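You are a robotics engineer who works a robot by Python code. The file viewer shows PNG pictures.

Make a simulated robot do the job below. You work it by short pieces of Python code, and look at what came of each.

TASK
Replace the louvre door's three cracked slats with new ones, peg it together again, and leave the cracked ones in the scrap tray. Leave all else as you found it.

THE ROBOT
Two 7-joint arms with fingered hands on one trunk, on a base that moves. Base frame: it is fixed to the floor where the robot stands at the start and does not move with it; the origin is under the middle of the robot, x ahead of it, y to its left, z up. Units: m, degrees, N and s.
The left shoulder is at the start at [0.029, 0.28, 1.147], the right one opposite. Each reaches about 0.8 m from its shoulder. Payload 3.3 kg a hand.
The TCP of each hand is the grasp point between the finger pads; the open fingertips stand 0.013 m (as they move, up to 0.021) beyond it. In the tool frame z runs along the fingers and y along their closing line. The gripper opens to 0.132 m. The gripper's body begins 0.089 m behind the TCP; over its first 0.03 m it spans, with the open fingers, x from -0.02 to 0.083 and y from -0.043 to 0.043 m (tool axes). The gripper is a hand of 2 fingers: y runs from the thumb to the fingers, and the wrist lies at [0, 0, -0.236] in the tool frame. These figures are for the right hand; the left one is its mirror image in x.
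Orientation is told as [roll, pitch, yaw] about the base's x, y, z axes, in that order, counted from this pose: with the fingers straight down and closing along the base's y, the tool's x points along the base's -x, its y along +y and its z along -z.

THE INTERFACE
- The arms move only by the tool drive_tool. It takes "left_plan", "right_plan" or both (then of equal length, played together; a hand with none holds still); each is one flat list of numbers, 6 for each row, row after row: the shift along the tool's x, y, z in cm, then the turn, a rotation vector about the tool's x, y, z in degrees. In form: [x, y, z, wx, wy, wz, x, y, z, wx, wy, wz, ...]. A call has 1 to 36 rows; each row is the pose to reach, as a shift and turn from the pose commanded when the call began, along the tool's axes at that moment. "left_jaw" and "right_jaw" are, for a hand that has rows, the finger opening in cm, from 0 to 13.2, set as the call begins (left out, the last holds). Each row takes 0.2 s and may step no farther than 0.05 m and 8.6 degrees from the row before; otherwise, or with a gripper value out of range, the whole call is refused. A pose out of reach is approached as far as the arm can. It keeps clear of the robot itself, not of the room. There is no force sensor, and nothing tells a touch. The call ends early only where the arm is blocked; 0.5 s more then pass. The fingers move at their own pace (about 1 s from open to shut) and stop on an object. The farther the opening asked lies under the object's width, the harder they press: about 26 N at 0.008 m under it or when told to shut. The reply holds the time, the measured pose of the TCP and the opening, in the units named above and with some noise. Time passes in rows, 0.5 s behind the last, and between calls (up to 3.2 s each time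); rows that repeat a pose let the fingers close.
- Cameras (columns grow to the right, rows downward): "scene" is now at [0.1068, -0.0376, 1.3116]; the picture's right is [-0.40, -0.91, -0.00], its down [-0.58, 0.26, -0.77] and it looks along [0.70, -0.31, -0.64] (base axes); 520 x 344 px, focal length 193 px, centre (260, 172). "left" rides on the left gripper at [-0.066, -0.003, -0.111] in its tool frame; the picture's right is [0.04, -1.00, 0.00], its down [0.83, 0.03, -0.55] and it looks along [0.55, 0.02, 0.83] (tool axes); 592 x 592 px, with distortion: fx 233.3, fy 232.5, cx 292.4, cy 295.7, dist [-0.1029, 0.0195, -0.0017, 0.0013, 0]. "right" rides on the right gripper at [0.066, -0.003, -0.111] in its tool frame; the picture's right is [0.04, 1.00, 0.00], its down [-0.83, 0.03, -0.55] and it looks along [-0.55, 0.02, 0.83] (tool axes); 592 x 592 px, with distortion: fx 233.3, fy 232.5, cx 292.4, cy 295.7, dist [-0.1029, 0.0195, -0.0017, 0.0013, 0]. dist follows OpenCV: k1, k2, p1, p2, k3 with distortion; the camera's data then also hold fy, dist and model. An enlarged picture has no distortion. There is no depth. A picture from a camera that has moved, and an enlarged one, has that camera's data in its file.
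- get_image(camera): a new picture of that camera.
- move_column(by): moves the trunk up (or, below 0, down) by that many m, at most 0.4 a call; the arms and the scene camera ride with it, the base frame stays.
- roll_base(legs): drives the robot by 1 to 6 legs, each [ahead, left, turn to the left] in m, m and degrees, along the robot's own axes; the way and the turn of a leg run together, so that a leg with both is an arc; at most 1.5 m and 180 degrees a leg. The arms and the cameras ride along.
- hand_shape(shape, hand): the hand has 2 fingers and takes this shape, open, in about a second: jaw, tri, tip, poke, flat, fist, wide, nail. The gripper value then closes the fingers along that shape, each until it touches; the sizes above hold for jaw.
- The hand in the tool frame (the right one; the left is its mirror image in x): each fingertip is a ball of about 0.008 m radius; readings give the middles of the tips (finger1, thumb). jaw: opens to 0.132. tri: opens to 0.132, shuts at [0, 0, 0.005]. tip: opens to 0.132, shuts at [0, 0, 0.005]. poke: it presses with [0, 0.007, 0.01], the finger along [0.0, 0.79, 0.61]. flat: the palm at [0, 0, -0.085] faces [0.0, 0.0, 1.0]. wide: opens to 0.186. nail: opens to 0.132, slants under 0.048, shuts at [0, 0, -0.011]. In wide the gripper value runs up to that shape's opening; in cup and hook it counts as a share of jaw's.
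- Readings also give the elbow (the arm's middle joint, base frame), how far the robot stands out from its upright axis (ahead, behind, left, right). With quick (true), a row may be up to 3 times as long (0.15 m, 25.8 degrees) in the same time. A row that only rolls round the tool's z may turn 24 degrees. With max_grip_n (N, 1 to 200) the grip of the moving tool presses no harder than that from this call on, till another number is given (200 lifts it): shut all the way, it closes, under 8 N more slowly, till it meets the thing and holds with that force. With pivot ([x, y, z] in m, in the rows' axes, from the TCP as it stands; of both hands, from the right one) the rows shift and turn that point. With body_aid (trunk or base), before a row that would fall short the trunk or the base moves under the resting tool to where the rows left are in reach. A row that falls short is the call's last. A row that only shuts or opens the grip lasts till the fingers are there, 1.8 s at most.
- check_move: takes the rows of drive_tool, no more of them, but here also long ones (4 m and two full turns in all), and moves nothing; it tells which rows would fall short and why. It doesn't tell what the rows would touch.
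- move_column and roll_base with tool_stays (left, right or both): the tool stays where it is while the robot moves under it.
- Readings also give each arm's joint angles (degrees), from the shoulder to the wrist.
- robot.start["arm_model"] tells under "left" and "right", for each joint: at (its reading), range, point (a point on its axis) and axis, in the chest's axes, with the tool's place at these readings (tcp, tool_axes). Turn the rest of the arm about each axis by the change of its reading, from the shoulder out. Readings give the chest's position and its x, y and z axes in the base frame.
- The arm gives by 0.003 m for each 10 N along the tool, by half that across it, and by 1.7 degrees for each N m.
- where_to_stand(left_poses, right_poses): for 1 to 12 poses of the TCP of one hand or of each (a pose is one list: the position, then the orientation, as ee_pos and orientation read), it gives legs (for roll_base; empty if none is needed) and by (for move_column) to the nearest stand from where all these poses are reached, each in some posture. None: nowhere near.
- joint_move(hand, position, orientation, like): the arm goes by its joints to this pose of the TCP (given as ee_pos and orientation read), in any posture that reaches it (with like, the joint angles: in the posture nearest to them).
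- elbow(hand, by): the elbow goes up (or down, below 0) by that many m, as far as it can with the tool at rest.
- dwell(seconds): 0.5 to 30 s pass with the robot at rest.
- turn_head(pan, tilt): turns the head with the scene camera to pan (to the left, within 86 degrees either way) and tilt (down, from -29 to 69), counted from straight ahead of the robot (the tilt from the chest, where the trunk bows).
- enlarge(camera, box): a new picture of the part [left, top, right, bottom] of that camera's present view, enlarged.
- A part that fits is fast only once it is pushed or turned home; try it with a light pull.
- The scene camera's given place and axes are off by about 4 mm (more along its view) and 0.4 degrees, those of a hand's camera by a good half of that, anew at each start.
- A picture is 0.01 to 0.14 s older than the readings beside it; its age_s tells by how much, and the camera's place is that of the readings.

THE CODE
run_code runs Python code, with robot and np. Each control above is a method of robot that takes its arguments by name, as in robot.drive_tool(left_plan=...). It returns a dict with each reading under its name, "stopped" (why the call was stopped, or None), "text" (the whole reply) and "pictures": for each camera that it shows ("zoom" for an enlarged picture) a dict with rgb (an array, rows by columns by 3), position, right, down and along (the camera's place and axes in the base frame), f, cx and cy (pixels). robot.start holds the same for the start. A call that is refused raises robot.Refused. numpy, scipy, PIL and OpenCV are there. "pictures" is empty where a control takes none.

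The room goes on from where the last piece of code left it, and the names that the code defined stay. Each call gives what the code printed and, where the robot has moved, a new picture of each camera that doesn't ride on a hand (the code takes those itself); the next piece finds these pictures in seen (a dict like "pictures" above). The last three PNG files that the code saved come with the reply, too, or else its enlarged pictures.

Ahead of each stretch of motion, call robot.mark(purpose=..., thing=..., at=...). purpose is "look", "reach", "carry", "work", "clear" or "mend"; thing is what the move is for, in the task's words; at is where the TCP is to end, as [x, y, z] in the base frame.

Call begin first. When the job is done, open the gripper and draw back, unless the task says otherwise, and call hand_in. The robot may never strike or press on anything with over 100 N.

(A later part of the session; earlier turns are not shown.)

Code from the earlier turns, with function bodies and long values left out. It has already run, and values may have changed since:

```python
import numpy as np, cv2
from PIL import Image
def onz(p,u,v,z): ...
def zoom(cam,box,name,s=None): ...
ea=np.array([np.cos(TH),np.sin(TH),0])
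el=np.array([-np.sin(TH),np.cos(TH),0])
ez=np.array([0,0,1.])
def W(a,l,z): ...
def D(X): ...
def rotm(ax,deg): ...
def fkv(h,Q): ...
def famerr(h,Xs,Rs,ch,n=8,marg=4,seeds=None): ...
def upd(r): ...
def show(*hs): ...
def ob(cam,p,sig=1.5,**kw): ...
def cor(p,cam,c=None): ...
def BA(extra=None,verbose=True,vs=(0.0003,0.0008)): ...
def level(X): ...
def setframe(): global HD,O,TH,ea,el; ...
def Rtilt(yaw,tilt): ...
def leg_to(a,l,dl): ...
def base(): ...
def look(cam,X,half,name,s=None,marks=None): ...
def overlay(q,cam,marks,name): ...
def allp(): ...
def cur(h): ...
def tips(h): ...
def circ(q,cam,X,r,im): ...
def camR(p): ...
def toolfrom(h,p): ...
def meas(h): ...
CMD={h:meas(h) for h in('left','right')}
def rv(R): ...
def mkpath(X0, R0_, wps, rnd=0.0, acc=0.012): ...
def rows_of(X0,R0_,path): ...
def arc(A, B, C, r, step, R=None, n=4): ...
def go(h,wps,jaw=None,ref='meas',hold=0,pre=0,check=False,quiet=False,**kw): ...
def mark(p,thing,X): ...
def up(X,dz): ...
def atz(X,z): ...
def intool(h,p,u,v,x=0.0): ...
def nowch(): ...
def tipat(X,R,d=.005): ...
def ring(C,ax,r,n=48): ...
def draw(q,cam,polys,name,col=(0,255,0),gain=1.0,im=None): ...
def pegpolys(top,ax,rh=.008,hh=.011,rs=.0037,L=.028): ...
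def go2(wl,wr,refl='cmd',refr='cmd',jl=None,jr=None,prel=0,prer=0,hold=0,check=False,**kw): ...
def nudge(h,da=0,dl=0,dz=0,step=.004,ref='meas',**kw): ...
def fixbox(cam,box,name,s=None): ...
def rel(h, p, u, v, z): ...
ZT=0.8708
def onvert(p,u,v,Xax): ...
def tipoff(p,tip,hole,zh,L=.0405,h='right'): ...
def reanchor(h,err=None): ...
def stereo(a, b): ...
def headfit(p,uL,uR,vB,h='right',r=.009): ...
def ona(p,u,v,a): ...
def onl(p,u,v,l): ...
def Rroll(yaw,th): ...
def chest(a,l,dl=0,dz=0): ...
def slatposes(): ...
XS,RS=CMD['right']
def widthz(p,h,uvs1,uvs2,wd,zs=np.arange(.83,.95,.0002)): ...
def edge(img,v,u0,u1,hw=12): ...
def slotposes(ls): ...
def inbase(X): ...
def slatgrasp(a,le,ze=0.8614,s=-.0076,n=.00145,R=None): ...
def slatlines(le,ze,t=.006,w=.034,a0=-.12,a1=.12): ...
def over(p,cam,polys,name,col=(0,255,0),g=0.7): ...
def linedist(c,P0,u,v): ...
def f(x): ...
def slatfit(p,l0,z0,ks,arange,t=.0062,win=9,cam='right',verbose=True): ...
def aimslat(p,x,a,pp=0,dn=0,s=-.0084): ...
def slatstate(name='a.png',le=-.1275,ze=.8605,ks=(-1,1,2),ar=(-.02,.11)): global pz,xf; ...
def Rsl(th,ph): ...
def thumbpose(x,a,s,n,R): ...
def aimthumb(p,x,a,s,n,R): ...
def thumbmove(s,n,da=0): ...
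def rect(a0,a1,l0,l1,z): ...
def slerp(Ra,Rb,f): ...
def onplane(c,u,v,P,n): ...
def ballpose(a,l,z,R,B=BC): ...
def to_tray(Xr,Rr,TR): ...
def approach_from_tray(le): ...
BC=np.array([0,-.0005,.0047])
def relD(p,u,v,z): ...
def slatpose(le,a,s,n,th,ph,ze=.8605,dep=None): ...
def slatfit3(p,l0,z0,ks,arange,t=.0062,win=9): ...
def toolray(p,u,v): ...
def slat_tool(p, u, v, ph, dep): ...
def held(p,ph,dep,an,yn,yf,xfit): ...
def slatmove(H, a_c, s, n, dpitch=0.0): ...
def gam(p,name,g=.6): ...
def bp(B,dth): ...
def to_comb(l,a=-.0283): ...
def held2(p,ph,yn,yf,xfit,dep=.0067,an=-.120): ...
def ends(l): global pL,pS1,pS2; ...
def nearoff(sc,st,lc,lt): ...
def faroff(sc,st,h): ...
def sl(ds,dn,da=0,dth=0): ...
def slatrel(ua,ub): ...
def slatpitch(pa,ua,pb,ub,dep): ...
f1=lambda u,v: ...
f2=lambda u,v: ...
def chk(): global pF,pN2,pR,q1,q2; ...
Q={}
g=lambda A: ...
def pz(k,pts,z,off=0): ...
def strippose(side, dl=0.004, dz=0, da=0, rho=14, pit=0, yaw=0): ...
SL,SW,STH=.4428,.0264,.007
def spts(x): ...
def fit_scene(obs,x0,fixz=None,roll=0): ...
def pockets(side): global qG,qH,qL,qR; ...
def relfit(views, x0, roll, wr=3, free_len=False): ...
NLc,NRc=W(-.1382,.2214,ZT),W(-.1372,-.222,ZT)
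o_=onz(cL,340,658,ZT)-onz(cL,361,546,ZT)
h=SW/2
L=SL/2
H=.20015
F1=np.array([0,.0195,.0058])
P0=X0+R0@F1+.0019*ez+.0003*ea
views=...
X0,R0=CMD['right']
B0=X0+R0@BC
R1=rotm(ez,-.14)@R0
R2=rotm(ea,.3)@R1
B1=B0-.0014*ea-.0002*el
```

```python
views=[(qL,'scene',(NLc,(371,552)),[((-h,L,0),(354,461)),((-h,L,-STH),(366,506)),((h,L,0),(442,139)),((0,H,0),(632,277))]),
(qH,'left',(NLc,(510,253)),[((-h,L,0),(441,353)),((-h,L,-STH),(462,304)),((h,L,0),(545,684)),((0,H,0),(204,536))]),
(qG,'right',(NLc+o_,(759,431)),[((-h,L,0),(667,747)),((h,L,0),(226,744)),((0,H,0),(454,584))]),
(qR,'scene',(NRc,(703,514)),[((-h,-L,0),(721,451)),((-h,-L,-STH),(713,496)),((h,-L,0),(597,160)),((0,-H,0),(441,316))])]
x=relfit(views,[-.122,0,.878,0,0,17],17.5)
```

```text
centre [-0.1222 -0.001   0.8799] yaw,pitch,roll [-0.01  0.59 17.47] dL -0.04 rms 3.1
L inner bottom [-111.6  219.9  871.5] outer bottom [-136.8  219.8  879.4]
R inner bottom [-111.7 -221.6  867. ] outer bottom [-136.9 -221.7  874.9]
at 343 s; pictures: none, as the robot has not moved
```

```python
X0,R0=CMD['right']; B0=X0+R0@BC
R1=rotm(ea,-.35)@rotm(ez,.05)@R0; B1=B0+.00045*ea+.0004*el; X1=B1-R1@BC
r=go('right',[(X1,R1,.001)],ref='cmd',hold=1,max_grip_n=18,quiet=True)
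mark('clear','cover strip',X1+.022*ez+.004*ea)
r=go('right',[(X1+.004*ez+.0005*ea,R1,.004),(X1+.022*ez+.004*ea,R1,.01)],ref='cmd',jaw=3.1,pre=3,max_grip_n=200)
pockets(-1)
```

```text
right at [-0.1174  0.0056  0.8983] err mm [ 1.2  2.  -2.1] deg [-0.17  0.01  0.03] grip 0.0306 q [  73   13 -107  103  -69   -4   20] t 345.7
at 346 s; pictures: scene, a.png, b.png, c.png
```

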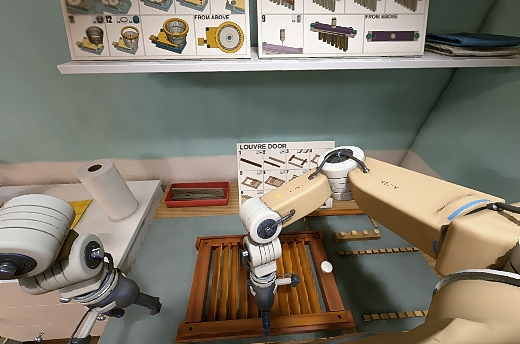

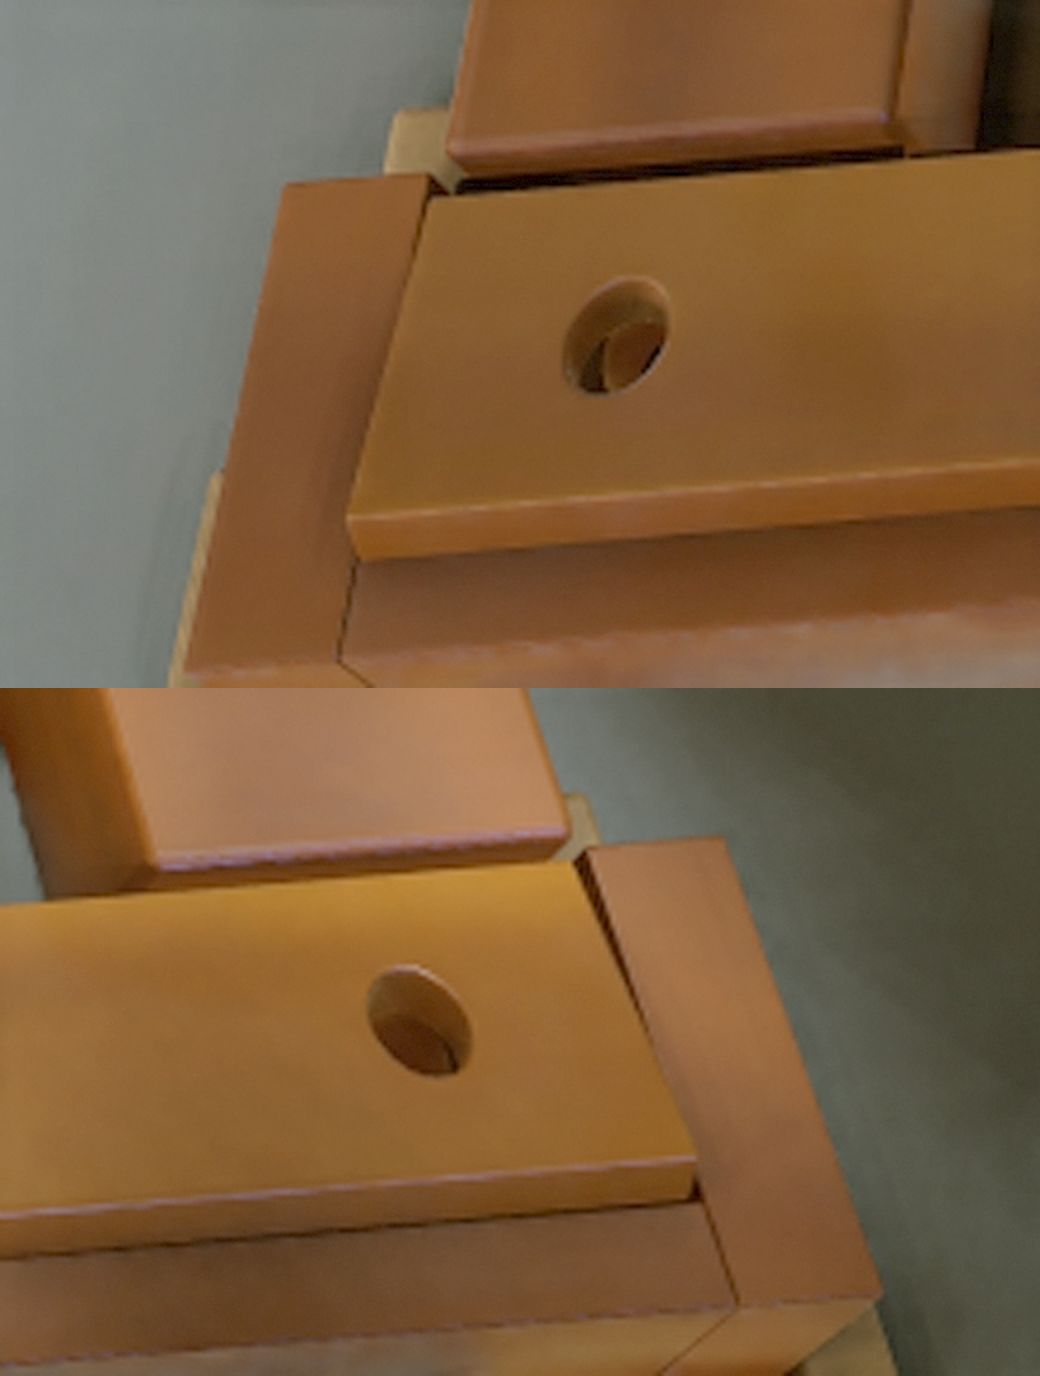

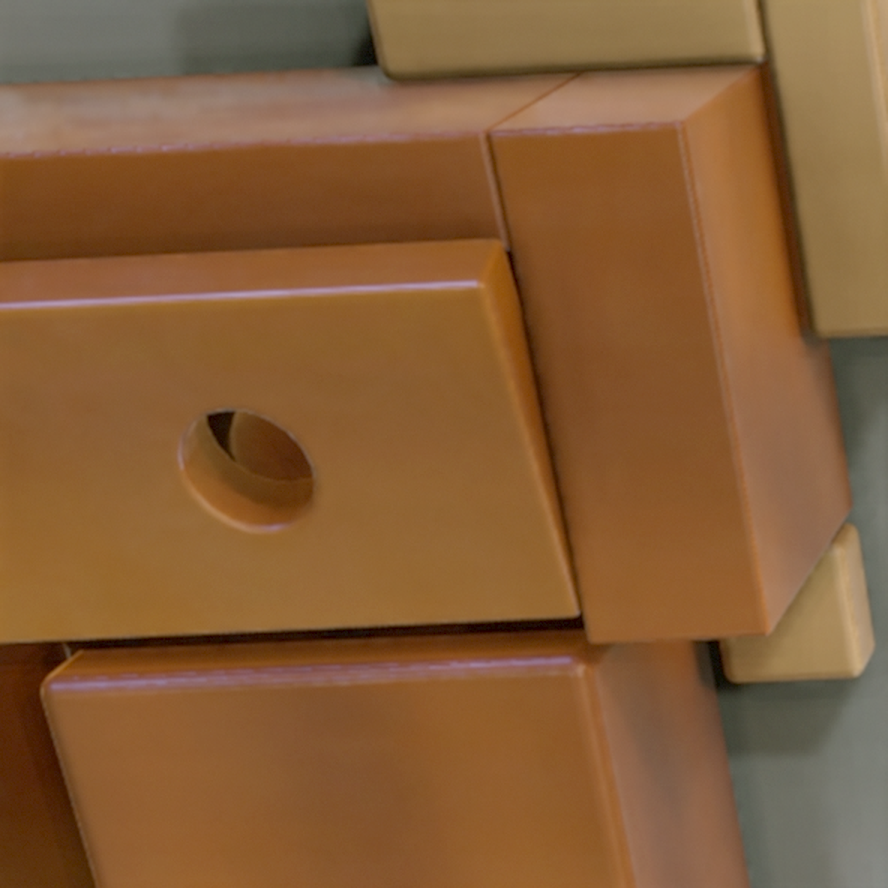

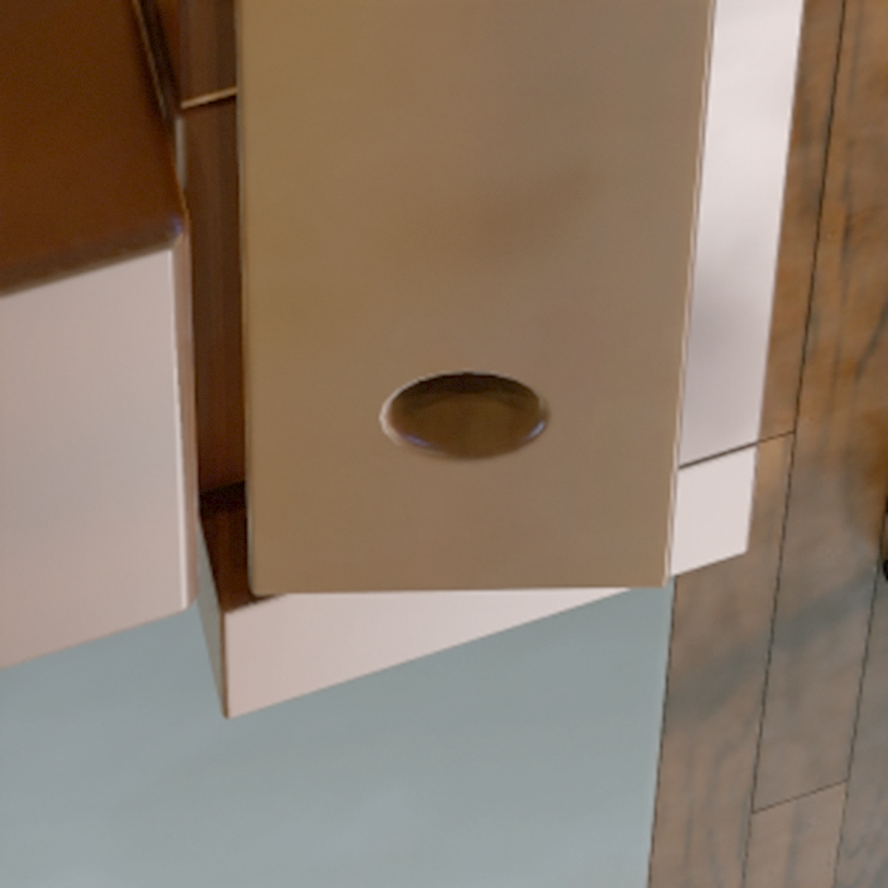

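```python
Xp=X1+.036*el+.0008*ez
mark('work','cover strip',Xp+.005*ea)
r=go('right',[(Xp-.0035*ea+.012*ez,R1,.02),(Xp-.0035*ea,R1,.006),(Xp+.005*ea,R1,.0022),(Xp+.006*ea+.012*ez,R1,.007)],ref='cmd')
pockets(-1)
```

```text
right at [-0.1152  0.0408  0.888 ] err mm [ 1.4  1.3 -3.2] deg [-0.22 -0.    0.03] grip 0.0311 q [  72    6 -106   93  -68   -2   17] t 348.5
at 348 s; pictures: scene, a.png, b.png, c.png
```

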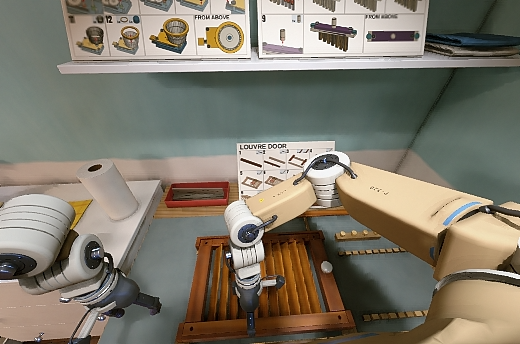

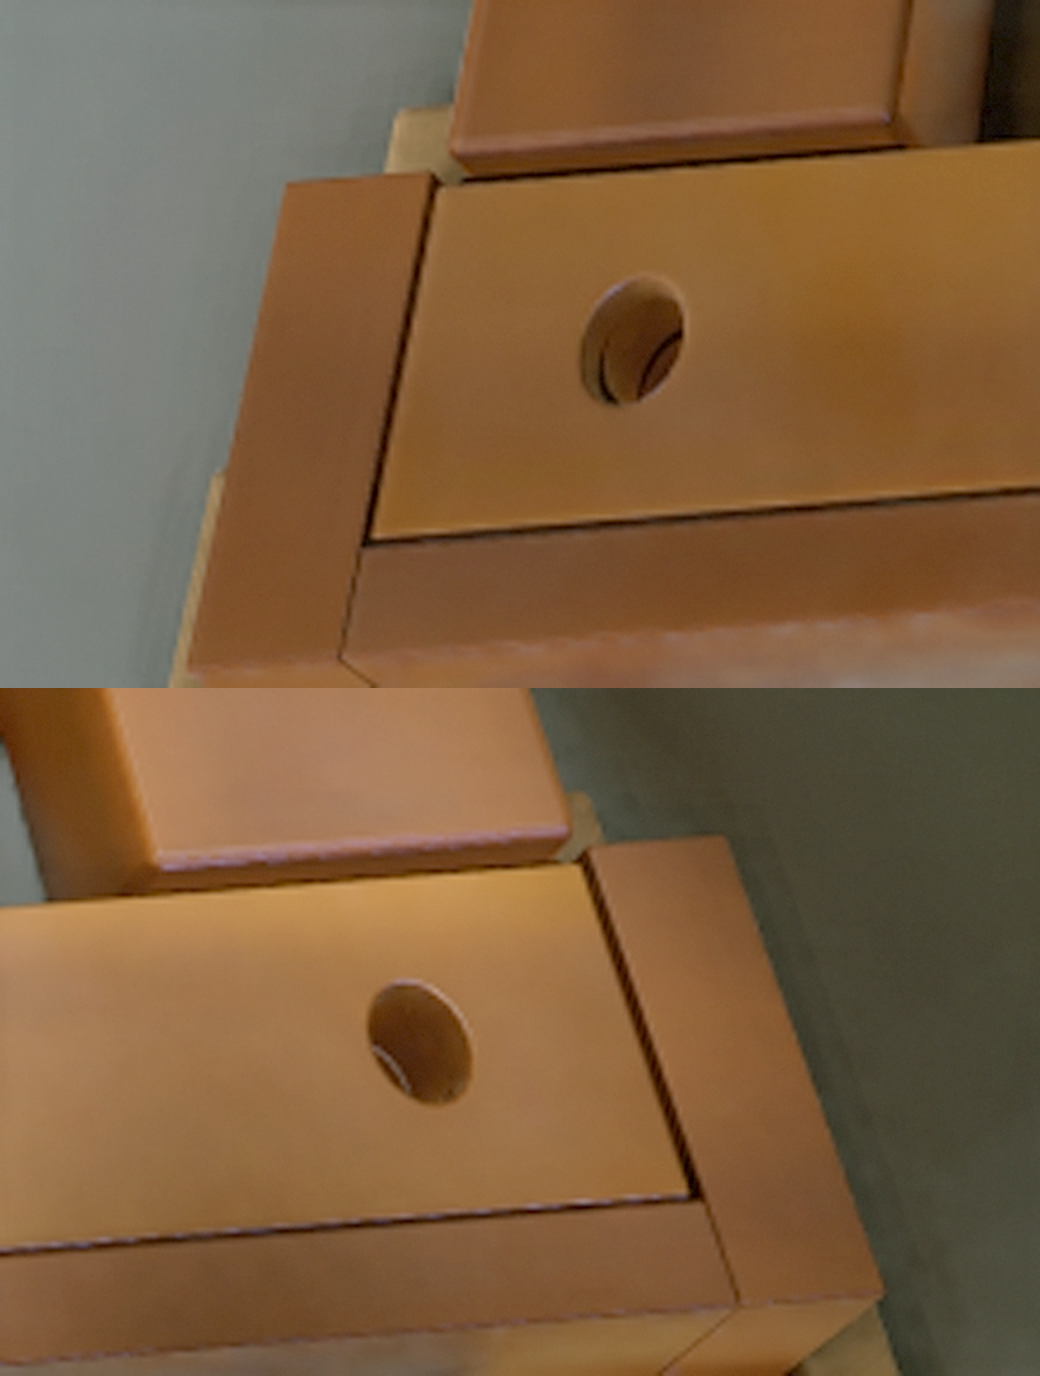

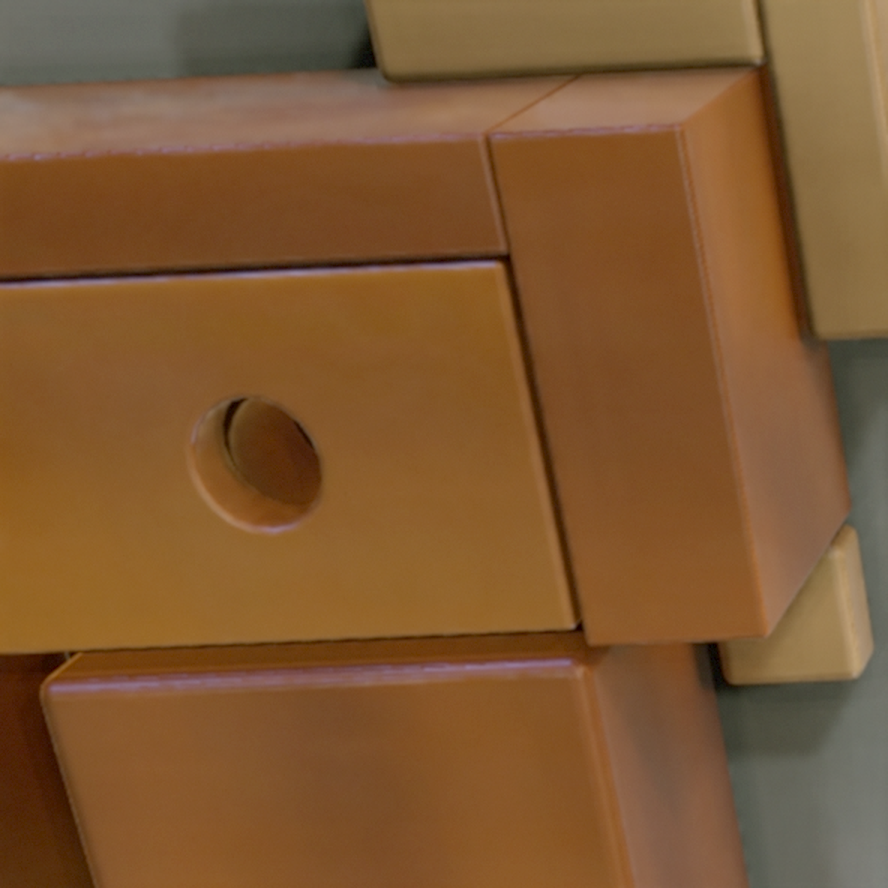

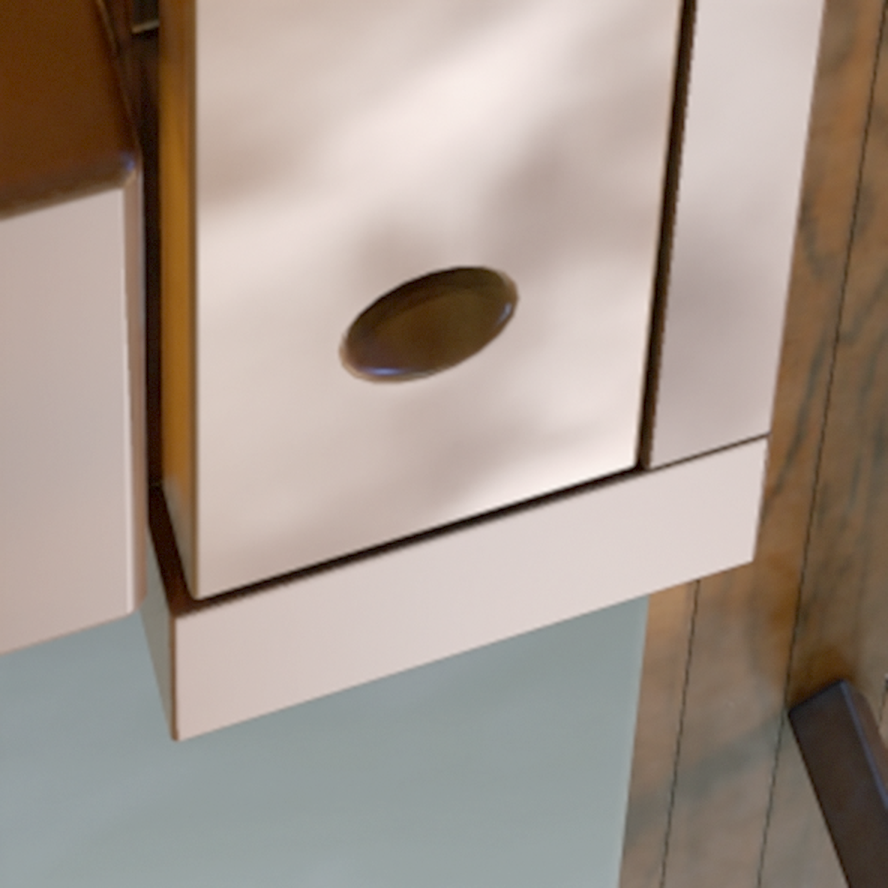

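```python
X0,R0=CMD['right']
GF=W(.2454,-.344,.8502); RSf=rotm(ez,.18)@RS
wpA=[(X0+.03*ez+.015*ea,R0,.018),(W(.0,-.02,.95),slerp(R0,RSf,.5),.045),(W(.12,-.15,.955),RSf,.048),(W(.225,-.31,.935),RSf,.04),(up(GF,.05),RSf,.025),(up(GF,.027),RSf,.015)]
PF,RF=strippose(1,dl=.006,da=0,rho=14,pit=-.4,yaw=0,dz=.0008); print(D(PF))
wpB=[(GF,RSf,.02),(up(GF,.06),RSf,.03),(W(.2,-.1,.92),RSf,.04),(up(PF,.04),RF,.03),(PF,RF,.02)]
go('right',wpA,ref='cmd',check=True)
go('right',wpA+wpB,ref='cmd',check=True)
```

```text
[0.1226 0.006  0.8794]
20 every row is in reach
right fingertips at the last pose, as now bent (base frame): [[0.98, -0.547, 0.871], [1.026, -0.54, 0.871]]
36 every row is in reach
right fingertips at the last pose, as now bent (base frame): [[0.812, -0.217, 0.868], [0.857, -0.21, 0.879]]
at 348 s; pictures: scene
```

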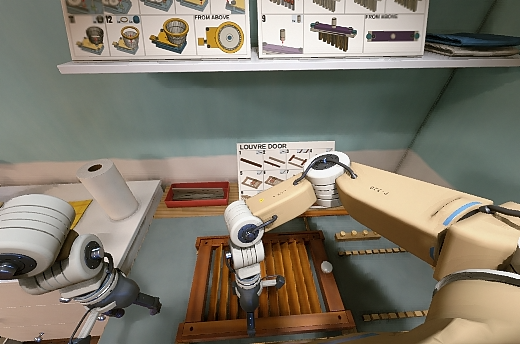

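```python
sc=cor(seen['scene'],'scene')
print(D(onz(sc,240,211,.832)),D(onz(sc,332.5,207.5,.832)))
for a in (.31,.33,.35,.37): print(ona(sc,334.5,141,a).round(3))
```

```text
[0.2903 0.0822 0.832 ] [ 0.2847 -0.3353  0.832 ]
[ 0.31  -0.269  1.165]
[ 0.33  -0.28   1.153]
[ 0.35  -0.29   1.141]
[ 0.37  -0.3    1.129]
at 348 s; pictures: none, as the robot has not moved
```

```python
mark('reach','cover strip',GF)
r=go('right',wpA,ref='cmd',jaw=3.6,hold=2,max_grip_n=200)
print(r['stopped'], [w for w in ('reach','short') if w in r['text']])
pz_=zoom('right',[202,170,382,350],'a.png'); gam(pz_,'a.png')
ph1=look('right',W(.2469,-.1511,.847),25,'b.png'); gam(ph1,'b.png')
```

```text
right at [ 0.249  -0.3463  0.8747] err mm [ 3.6 -2.3 -2.5] deg [ 0.1   0.07 -0.03] grip 0.0362 q [  73   34 -137   21  -46   42  -58] t 353.1
None []
at 353 s; pictures: scene, a.png, b.png
```

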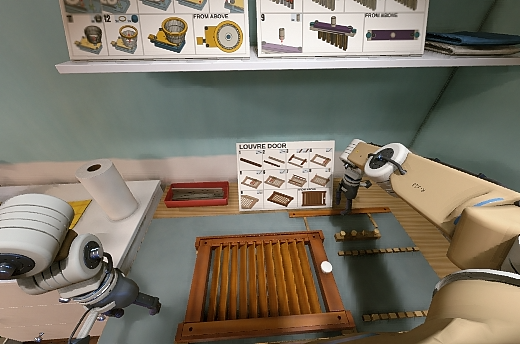

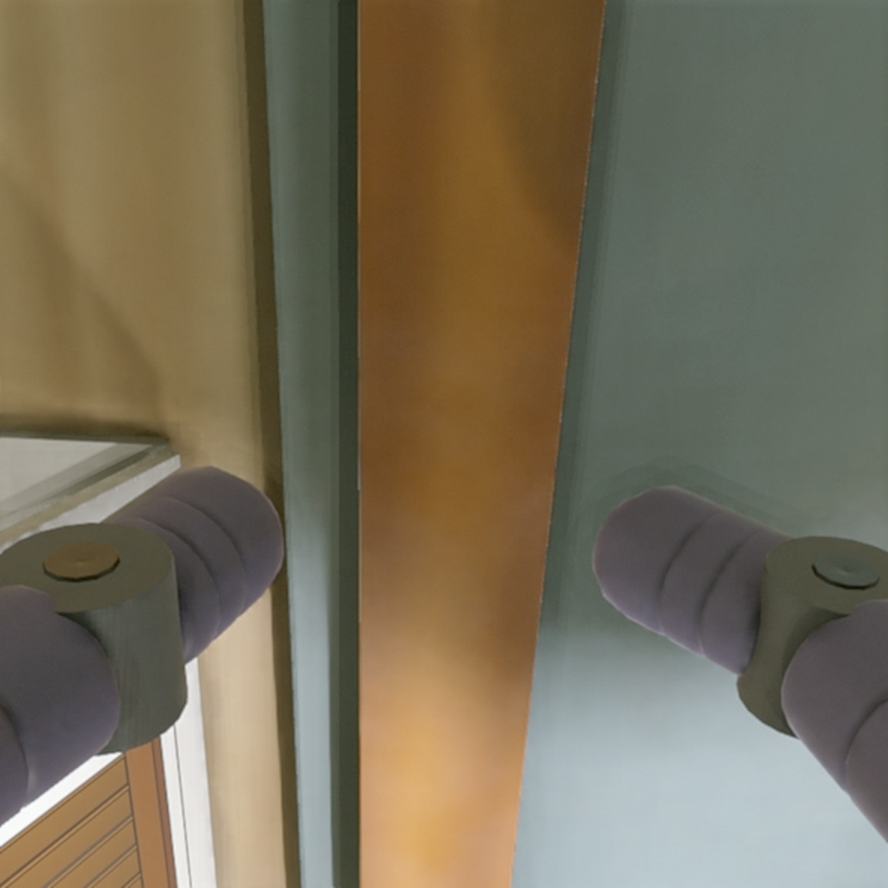

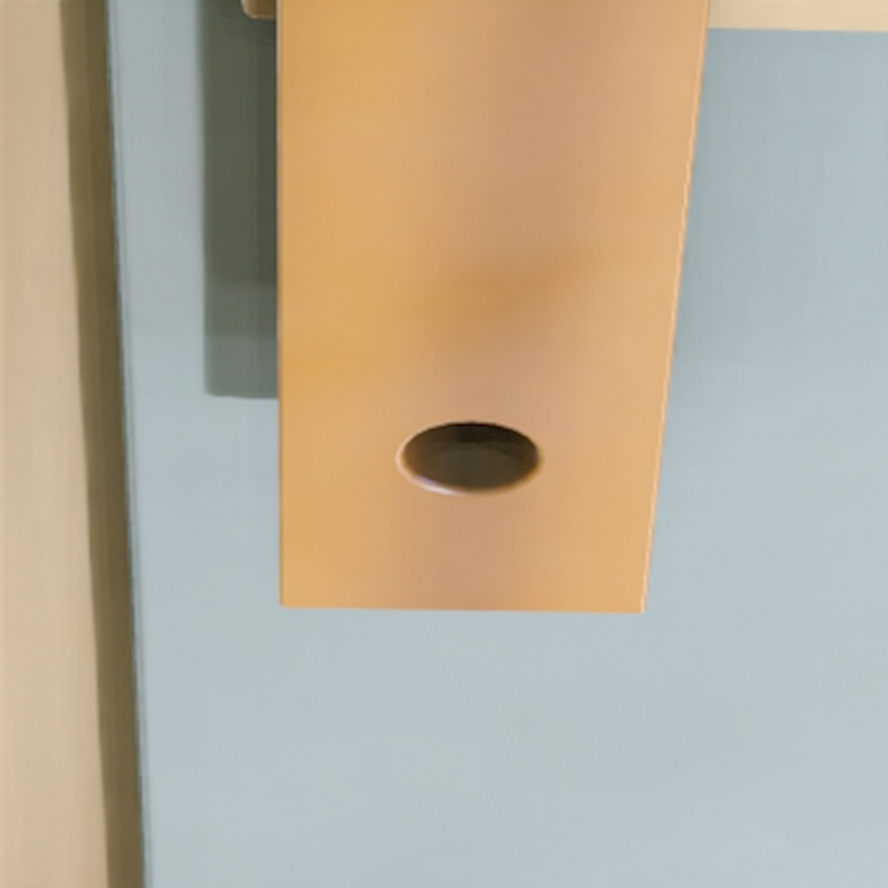

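```python
print('hole rel',rel('right',ph1,470,457,.847).round(1))
X0,_=CMD['right']; GF=X0-.0025*ea-.0253*ez
mark('reach','cover strip',GF)
r=go('right',[(up(GF,.014),RSf,.012),(GF,RSf,.007)],ref='cmd',hold=1)
pz_=zoom('right',[202,170,382,350],'a.png'); gam(pz_,'a.png')
print(r['stopped'], [w for w in ('reach','short') if w in r['text']])
```

```text
hole rel [ -3.1 197.5 -27.7]
right at [ 0.2456 -0.3434  0.8506] err mm [ 2.7  0.6 -1.3] deg [ 0.14  0.03 -0.06] grip 0.0362 q [  68   31 -143   16  -36   47  -49] t 354.3
None []
at 354 s; pictures: scene, a.png
```

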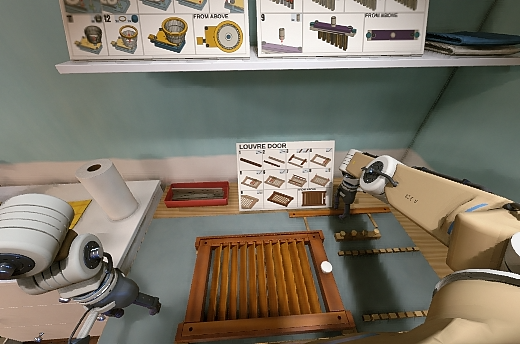

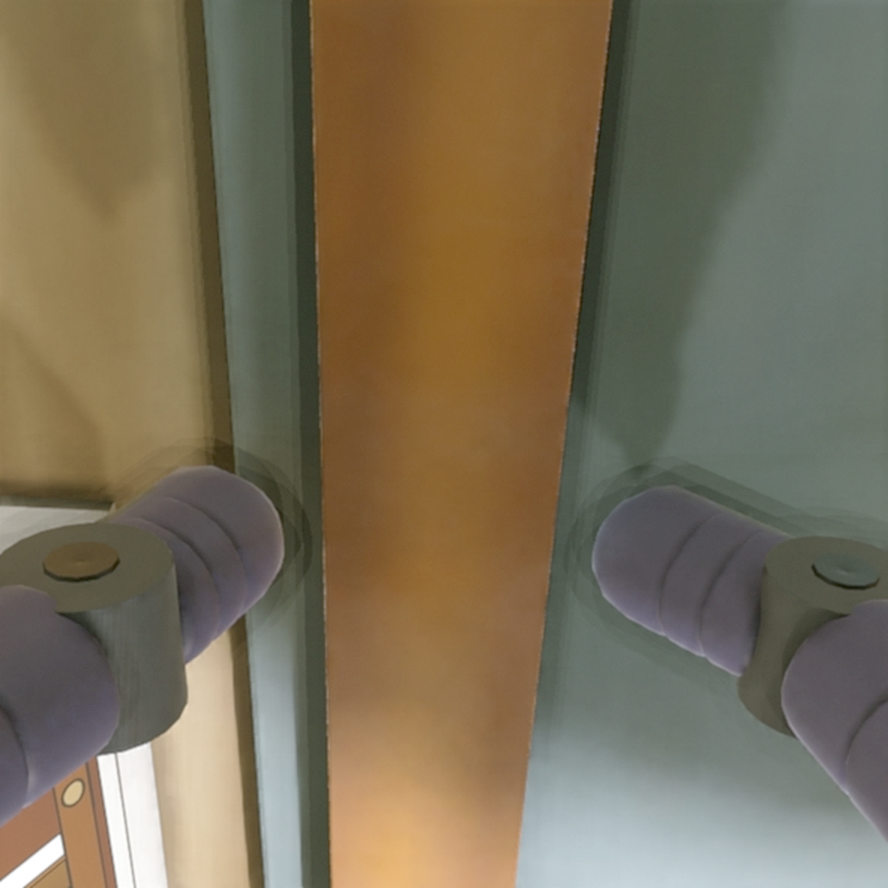

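```python
GF=GF-.0017*ez
r=go('right',[(GF,RSf,.002)],ref='cmd',quiet=True)
r=go('right',[],jaw=0,ref='cmd',hold=1,max_grip_n=18)
mark('carry','cover strip',PF)
r=go('right',[(up(GF,.006),RSf,.004),(up(GF,.022)-.002*ea,RSf,.008)],ref='cmd',hold=1)
pz_=zoom('right',[202,170,382,350],'a.png'); gam(pz_,'a.png')
qa=look('scene',W(.245,-.15,.868),14,'b.png'); qb=look('scene',W(.245,-.55,.868),14,'b.png')
Image.fromarray(g(np.vstack([qa['rgb'],qb['rgb']]))).save('b.png')
ph1=look('right',W(.245,-.1511,.869),25,'c.png'); gam(ph1,'c.png')
```

```text
right at [ 0.2452 -0.3441  0.8493] err mm [ 2.3 -0.1 -0.9] deg [ 0.05  0.04 -0.04] grip 0.0226 q [  68   31 -144   16  -34   48  -48] t 356.3
right at [ 0.2459 -0.3451  0.8695] err mm [ 5.  -1.1 -2.7] deg [ 0.08 -0.05 -0.06] grip 0.0226 q [  72   34 -134   20  -47   41  -60] t 358.1
at 358 s; pictures: scene, a.png, b.png, c.png
```

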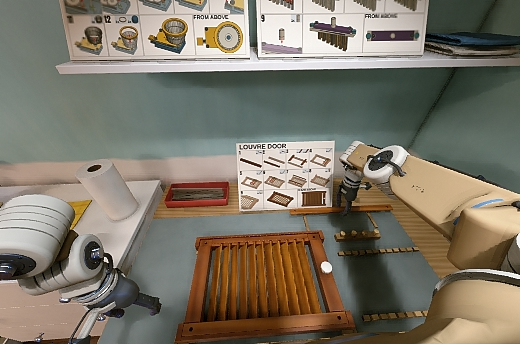

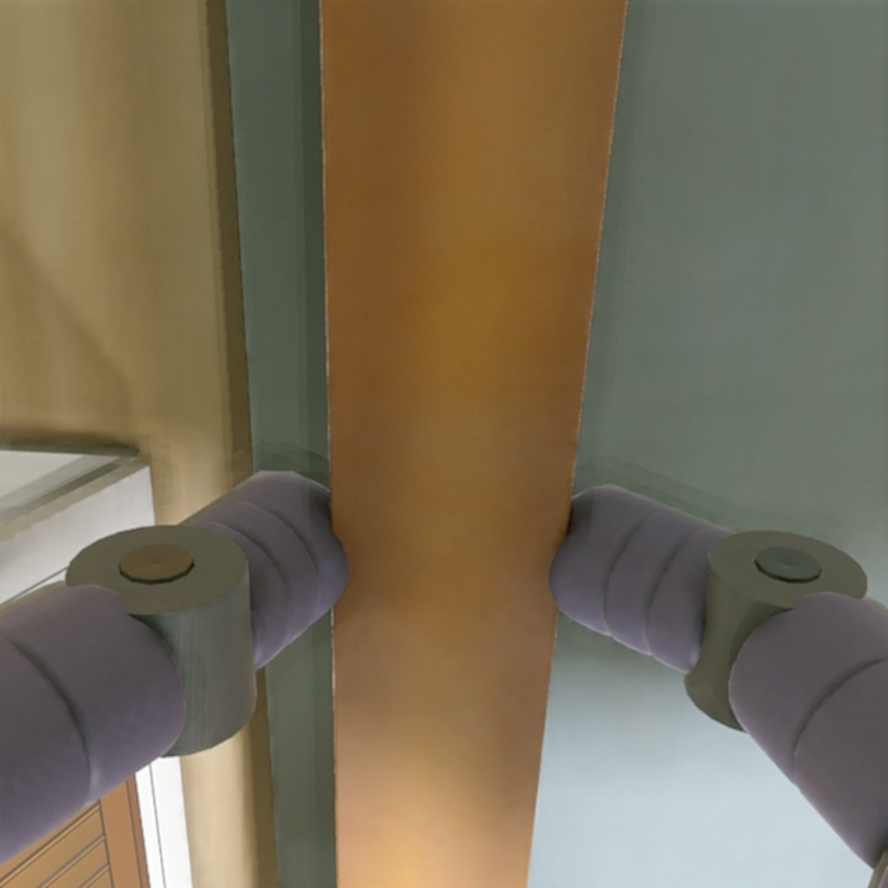

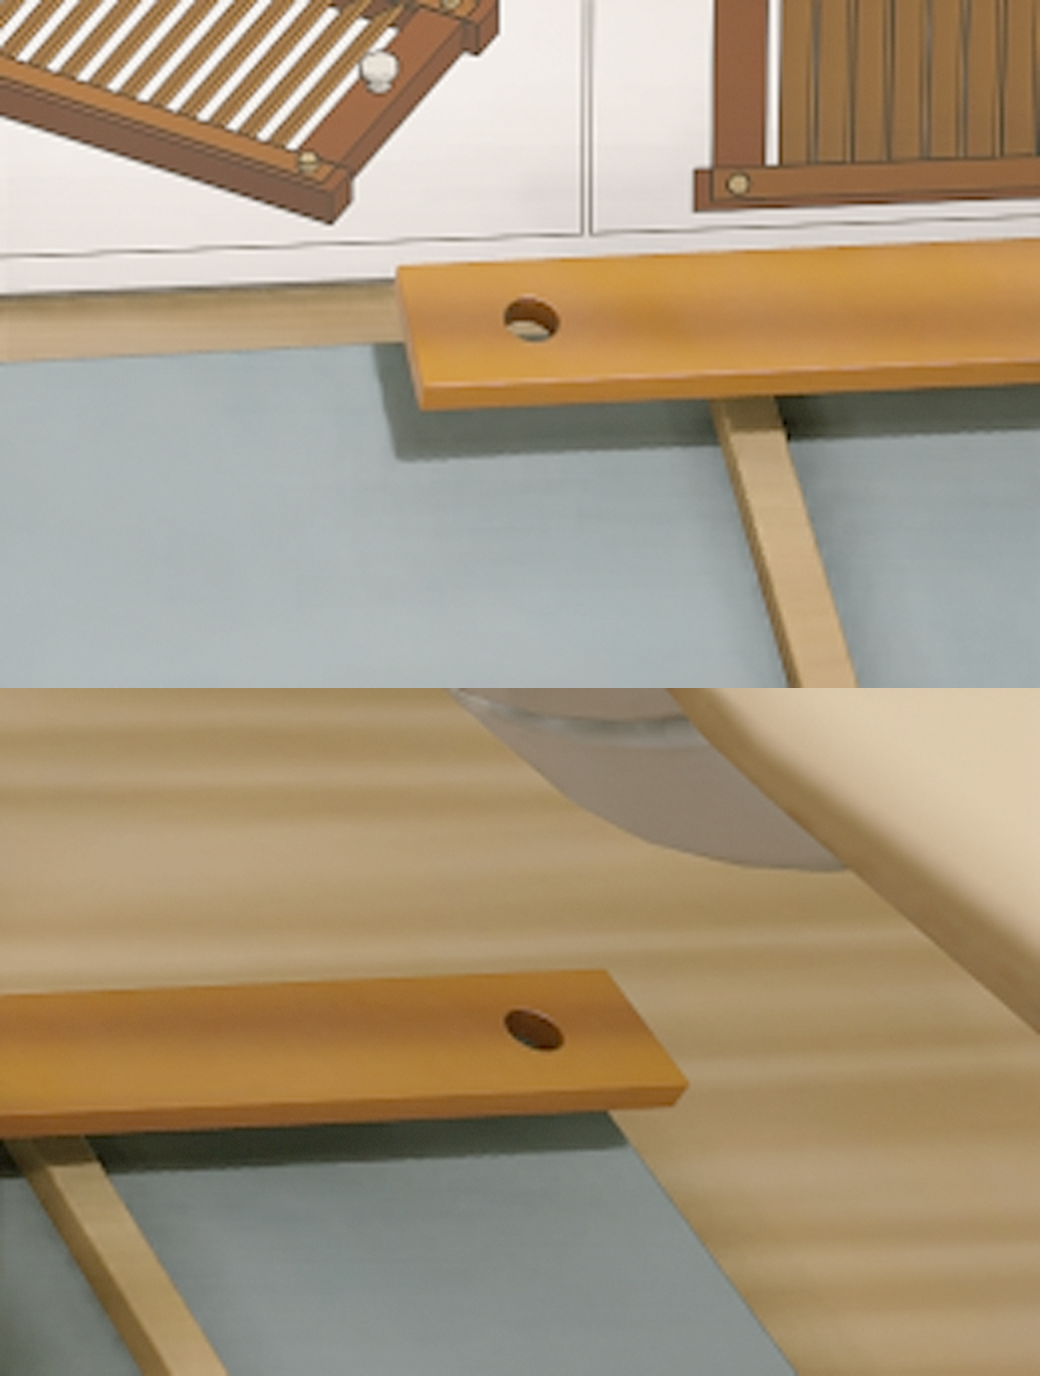

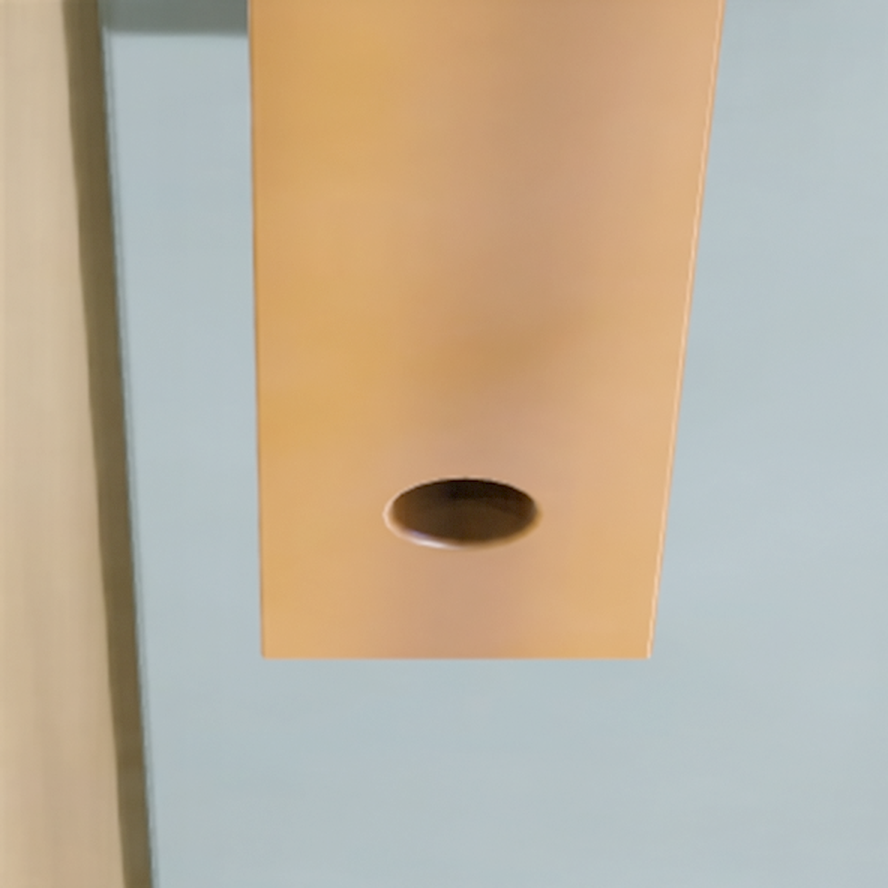

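```python
X,R=toolfrom('right',ph1)
for dz in (-3,-1,1,3):
    z=X[2]+dz*1e-3
    a_,b_,c_=[rel('right',ph1,u,v,z) for u,v in ((262,658),(650,658),(462,513))]; print(dz,a_.round(1),b_.round(1),c_.round(1),np.linalg.norm(a_-b_).round(2))
z=X[2]-.0015
L1,L2,R1,R2=[rel('right',pz_,u,v,z) for u,v in ((319,20),(337,880),(624,20),(527,880))]
print('w',(L1[0]-R1[0]).round(2),(L2[0]-R2[0]).round(2),'c',((L1[0]+R1[0])/2).round(2),((L2[0]+R2[0])/2).round(2))
```

```text
-3 [ 11.6 234.8  -3. ] [-16.2 233.6  -3. ] [ -2.1 211.1  -3. ] 27.86
-1 [ 11.5 229.4  -1. ] [-15.9 228.2  -1. ] [ -2.1 206.1  -1. ] 27.35
1 [ 11.3 223.9   1. ] [-15.6 222.8   1. ] [ -2.  201.1   1. ] 26.85
3 [ 11.1 218.5   3. ] [-15.2 217.4   3. ] [ -1.9 196.1   3. ] 26.35
w 26.59 26.84 c -0.87 -1.32
at 358 s; pictures: none, as the robot has not moved
```

```python
RF=rotm(ez,-.02)@rotm(ea,-1.4)@rotm(el,-14)@RS
PF=W(.1215,.0061,.8803); PH=up(PF,.007)
X0,_=CMD['right']
wpB=[(up(X0,.025)-.006*ea+.006*el,RSf,.02),(W(.215,-.27,.915),slerp(RSf,RF,.15),.035),(W(.15,-.07,.92),slerp(RSf,RF,.8),.045),(up(PF,.03)-.008*el+.003*ea,RF,.025),(up(PF,.018),RF,.012),(PH,RF,.007)]
go('right',wpB,ref='cmd',check=True)
mark('carry','cover strip',PF)
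r=go('right',wpB,ref='cmd',hold=2,max_grip_n=18)
print(r['stopped'], [w for w in ('reach','short') if w in r['text']])
pockets(1)
```

```text
16 every row is in reach
right fingertips at the last pose, as now bent (base frame): [[0.815, -0.216, 0.876], [0.85, -0.211, 0.886]]
right at [0.123  0.0047 0.886 ] err mm [ 1.5 -1.4 -1.3] deg [-0.1  -0.25 -0.09] grip 0.0225 q [  73   14 -101   77  -71  -27   -8] t 361.8
None []
at 362 s; pictures: scene, a.png, b.png, c.png
```

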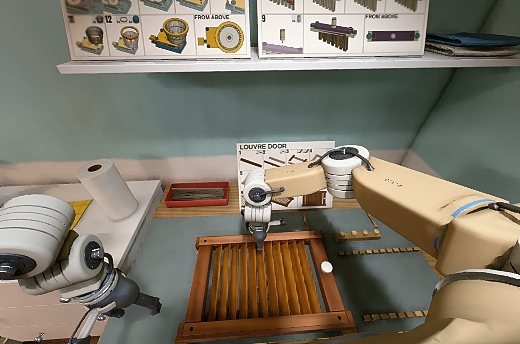

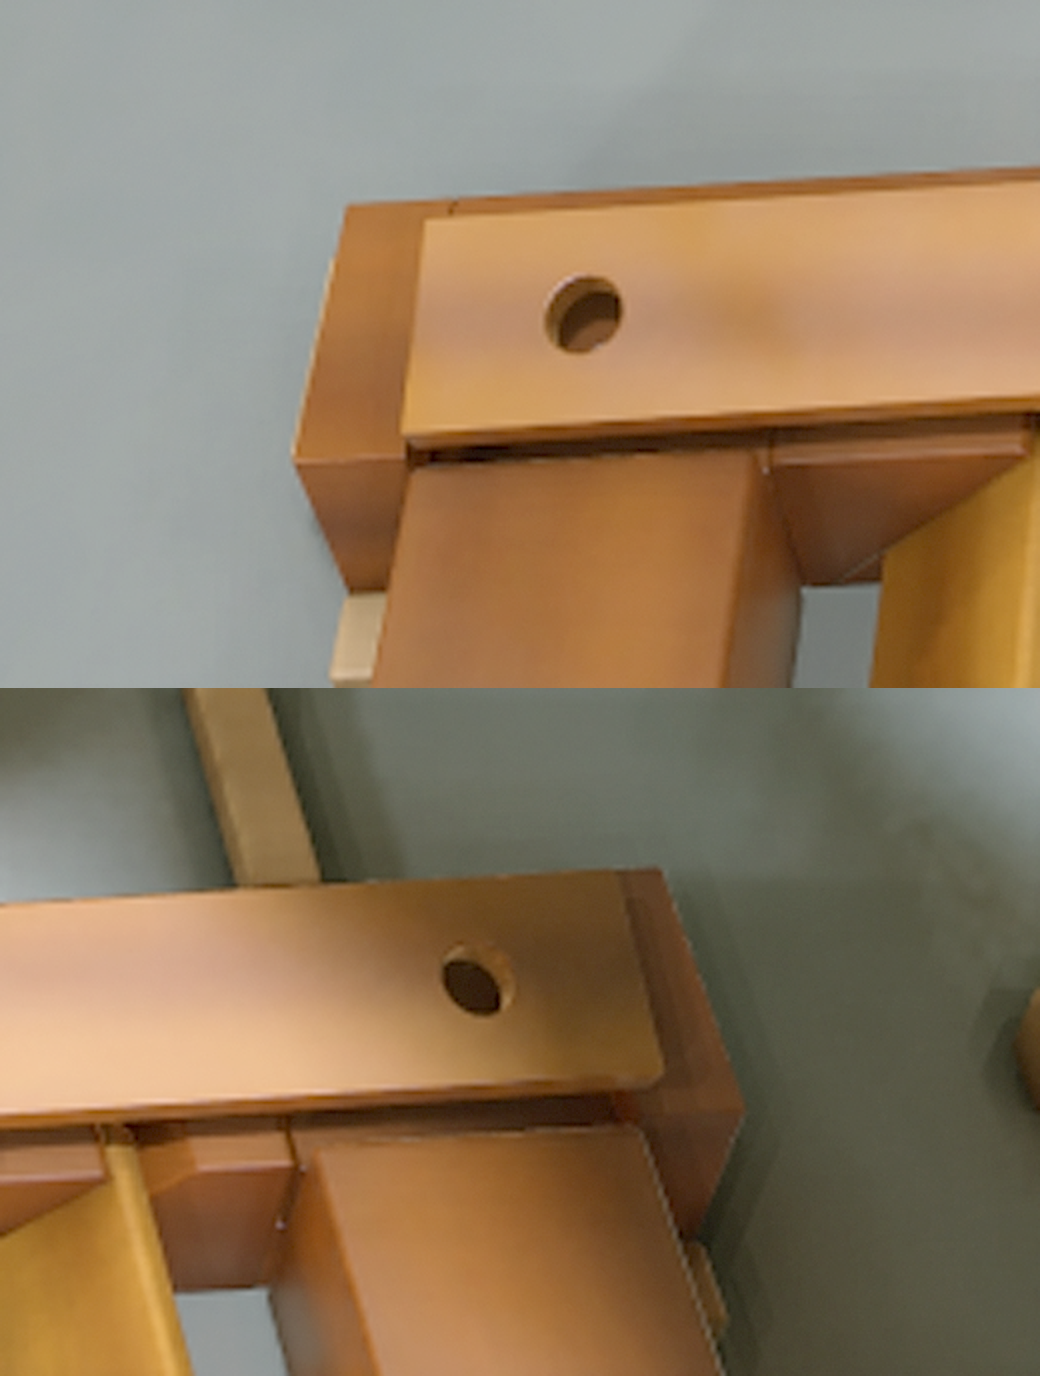

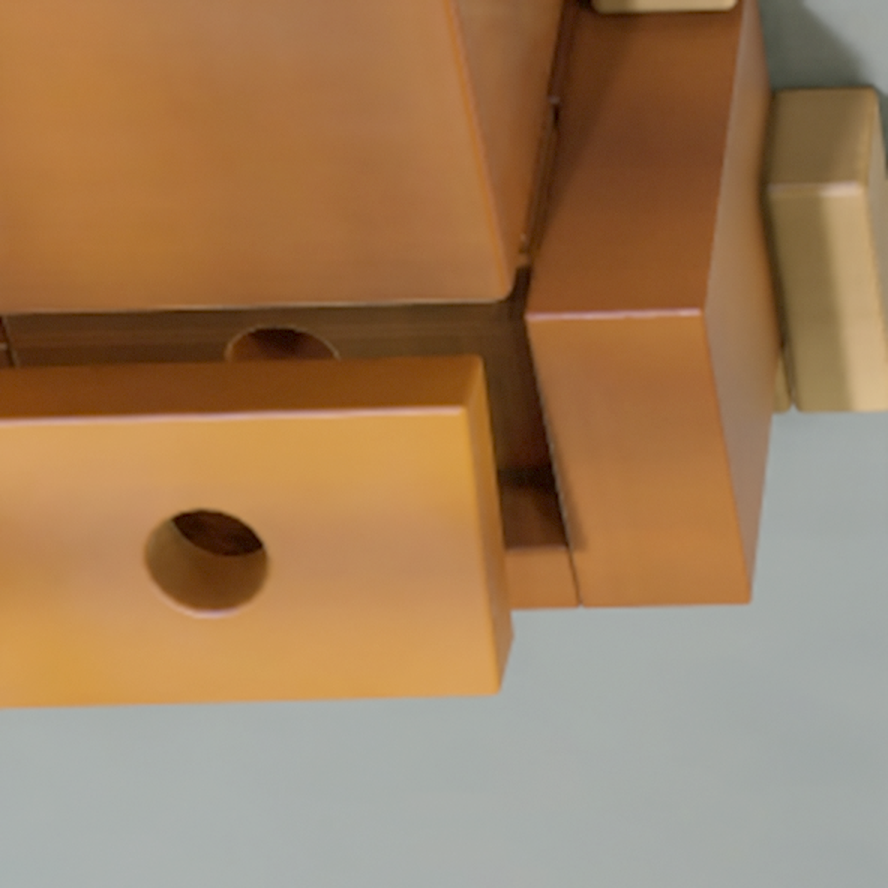

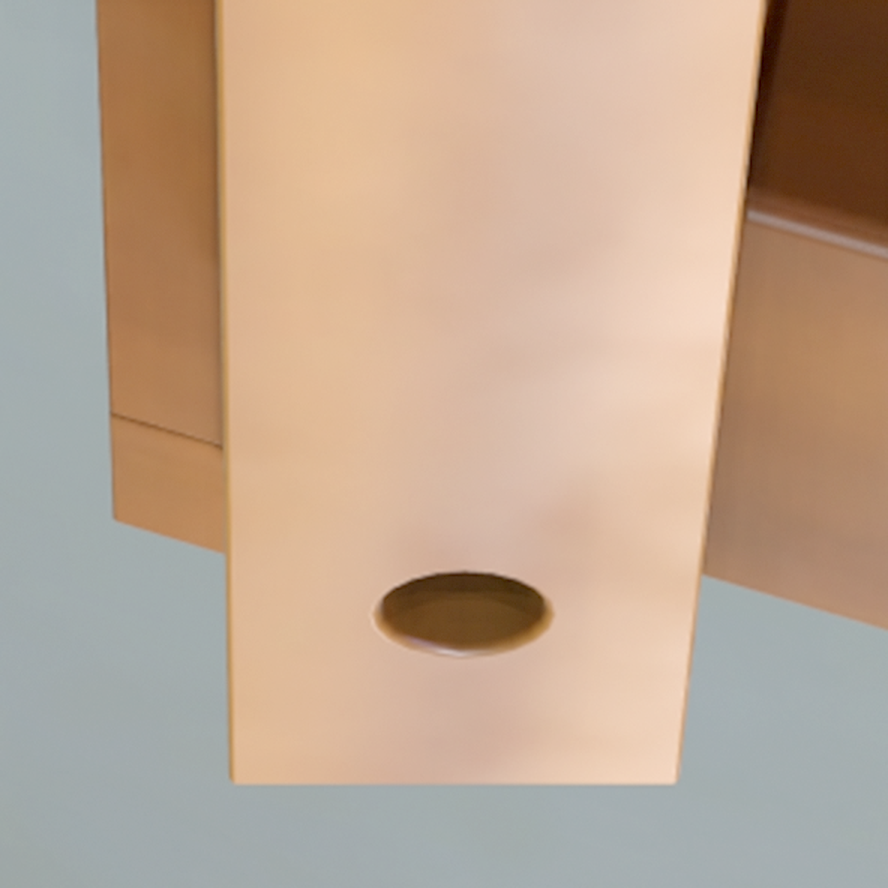

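```python
FLo=onz(cor(Q['FL'],'scene'),248,169,ZT); print('FLo',D(FLo),'now',D(onz(cor(qL,'scene'),347,205,ZT)),'joint',D(onz(cor(qL,'scene'),455,200,ZT)),'near outer',D(onz(cor(qL,'scene'),295,459,ZT)),'rail',D(onz(cor(qL,'scene'),600,457,ZT)))
cR=cor(qR,'scene'); FRo=onz(cR,659,181,ZT); print('FRo',D(FRo),'near outer',D(onz(cR,742,424,ZT)),'rail end',D(onz(cR,320,460,ZT)),D(onz(cR,638,440,ZT)))
FLo=onz(cor(qL,'scene'),347,205,ZT)
views=[(qL,'scene',(FLo,(347,205)),[((h,L,0),(425,220)),((-h,L,0),(403,434)),((-h,L,-STH),(414,450)),((0,H,0),(583,314))]),
(qH,'left',(FLo,(750,601)),[((h,L,0),(498,692)),((-h,L,0),(465,408)),((-h,L,-STH),(481,355)),((h,L,-STH),(513,637)),((0,H,0),(206,562))]),
(qG,'right',(FLo,(114,519)),[((h,L,0),(231,783)),((-h,L,0),(676,783)),((0,H,0),(463,614))]),
(qR,'scene',(FRo,(659,181)),[((h,-L,0),(615,182)),((-h,-L,0),(665,383)),((0,-H,0),(478,291))])]
x=relfit(views,[.123,0,.887,0,0,-14],-14)
```

```text
FLo [0.1474 0.236  0.8708] now [0.1473 0.236  0.8708] joint [0.1472 0.2221 0.8708] near outer [0.1122 0.2358 0.8708] rail [0.1101 0.1979 0.8708]
FRo [ 0.1476 -0.2353  0.8708] near outer [ 0.1118 -0.235   0.8708] rail end [ 0.1101 -0.1796  0.8708] [ 0.1104 -0.221   0.8708]
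centre [ 0.1222 -0.0013  0.8858] yaw,pitch,roll [  0.4   -0.   -14.74] dL -0.01 rms 2.57
L inner bottom [109.7 219.4 875.7] outer bottom [135.3 219.6 882.4]
R inner bottom [ 112.8 -222.2  875.7] outer bottom [ 138.3 -222.   882.4]
at 362 s; pictures: none, as the robot has not moved
```

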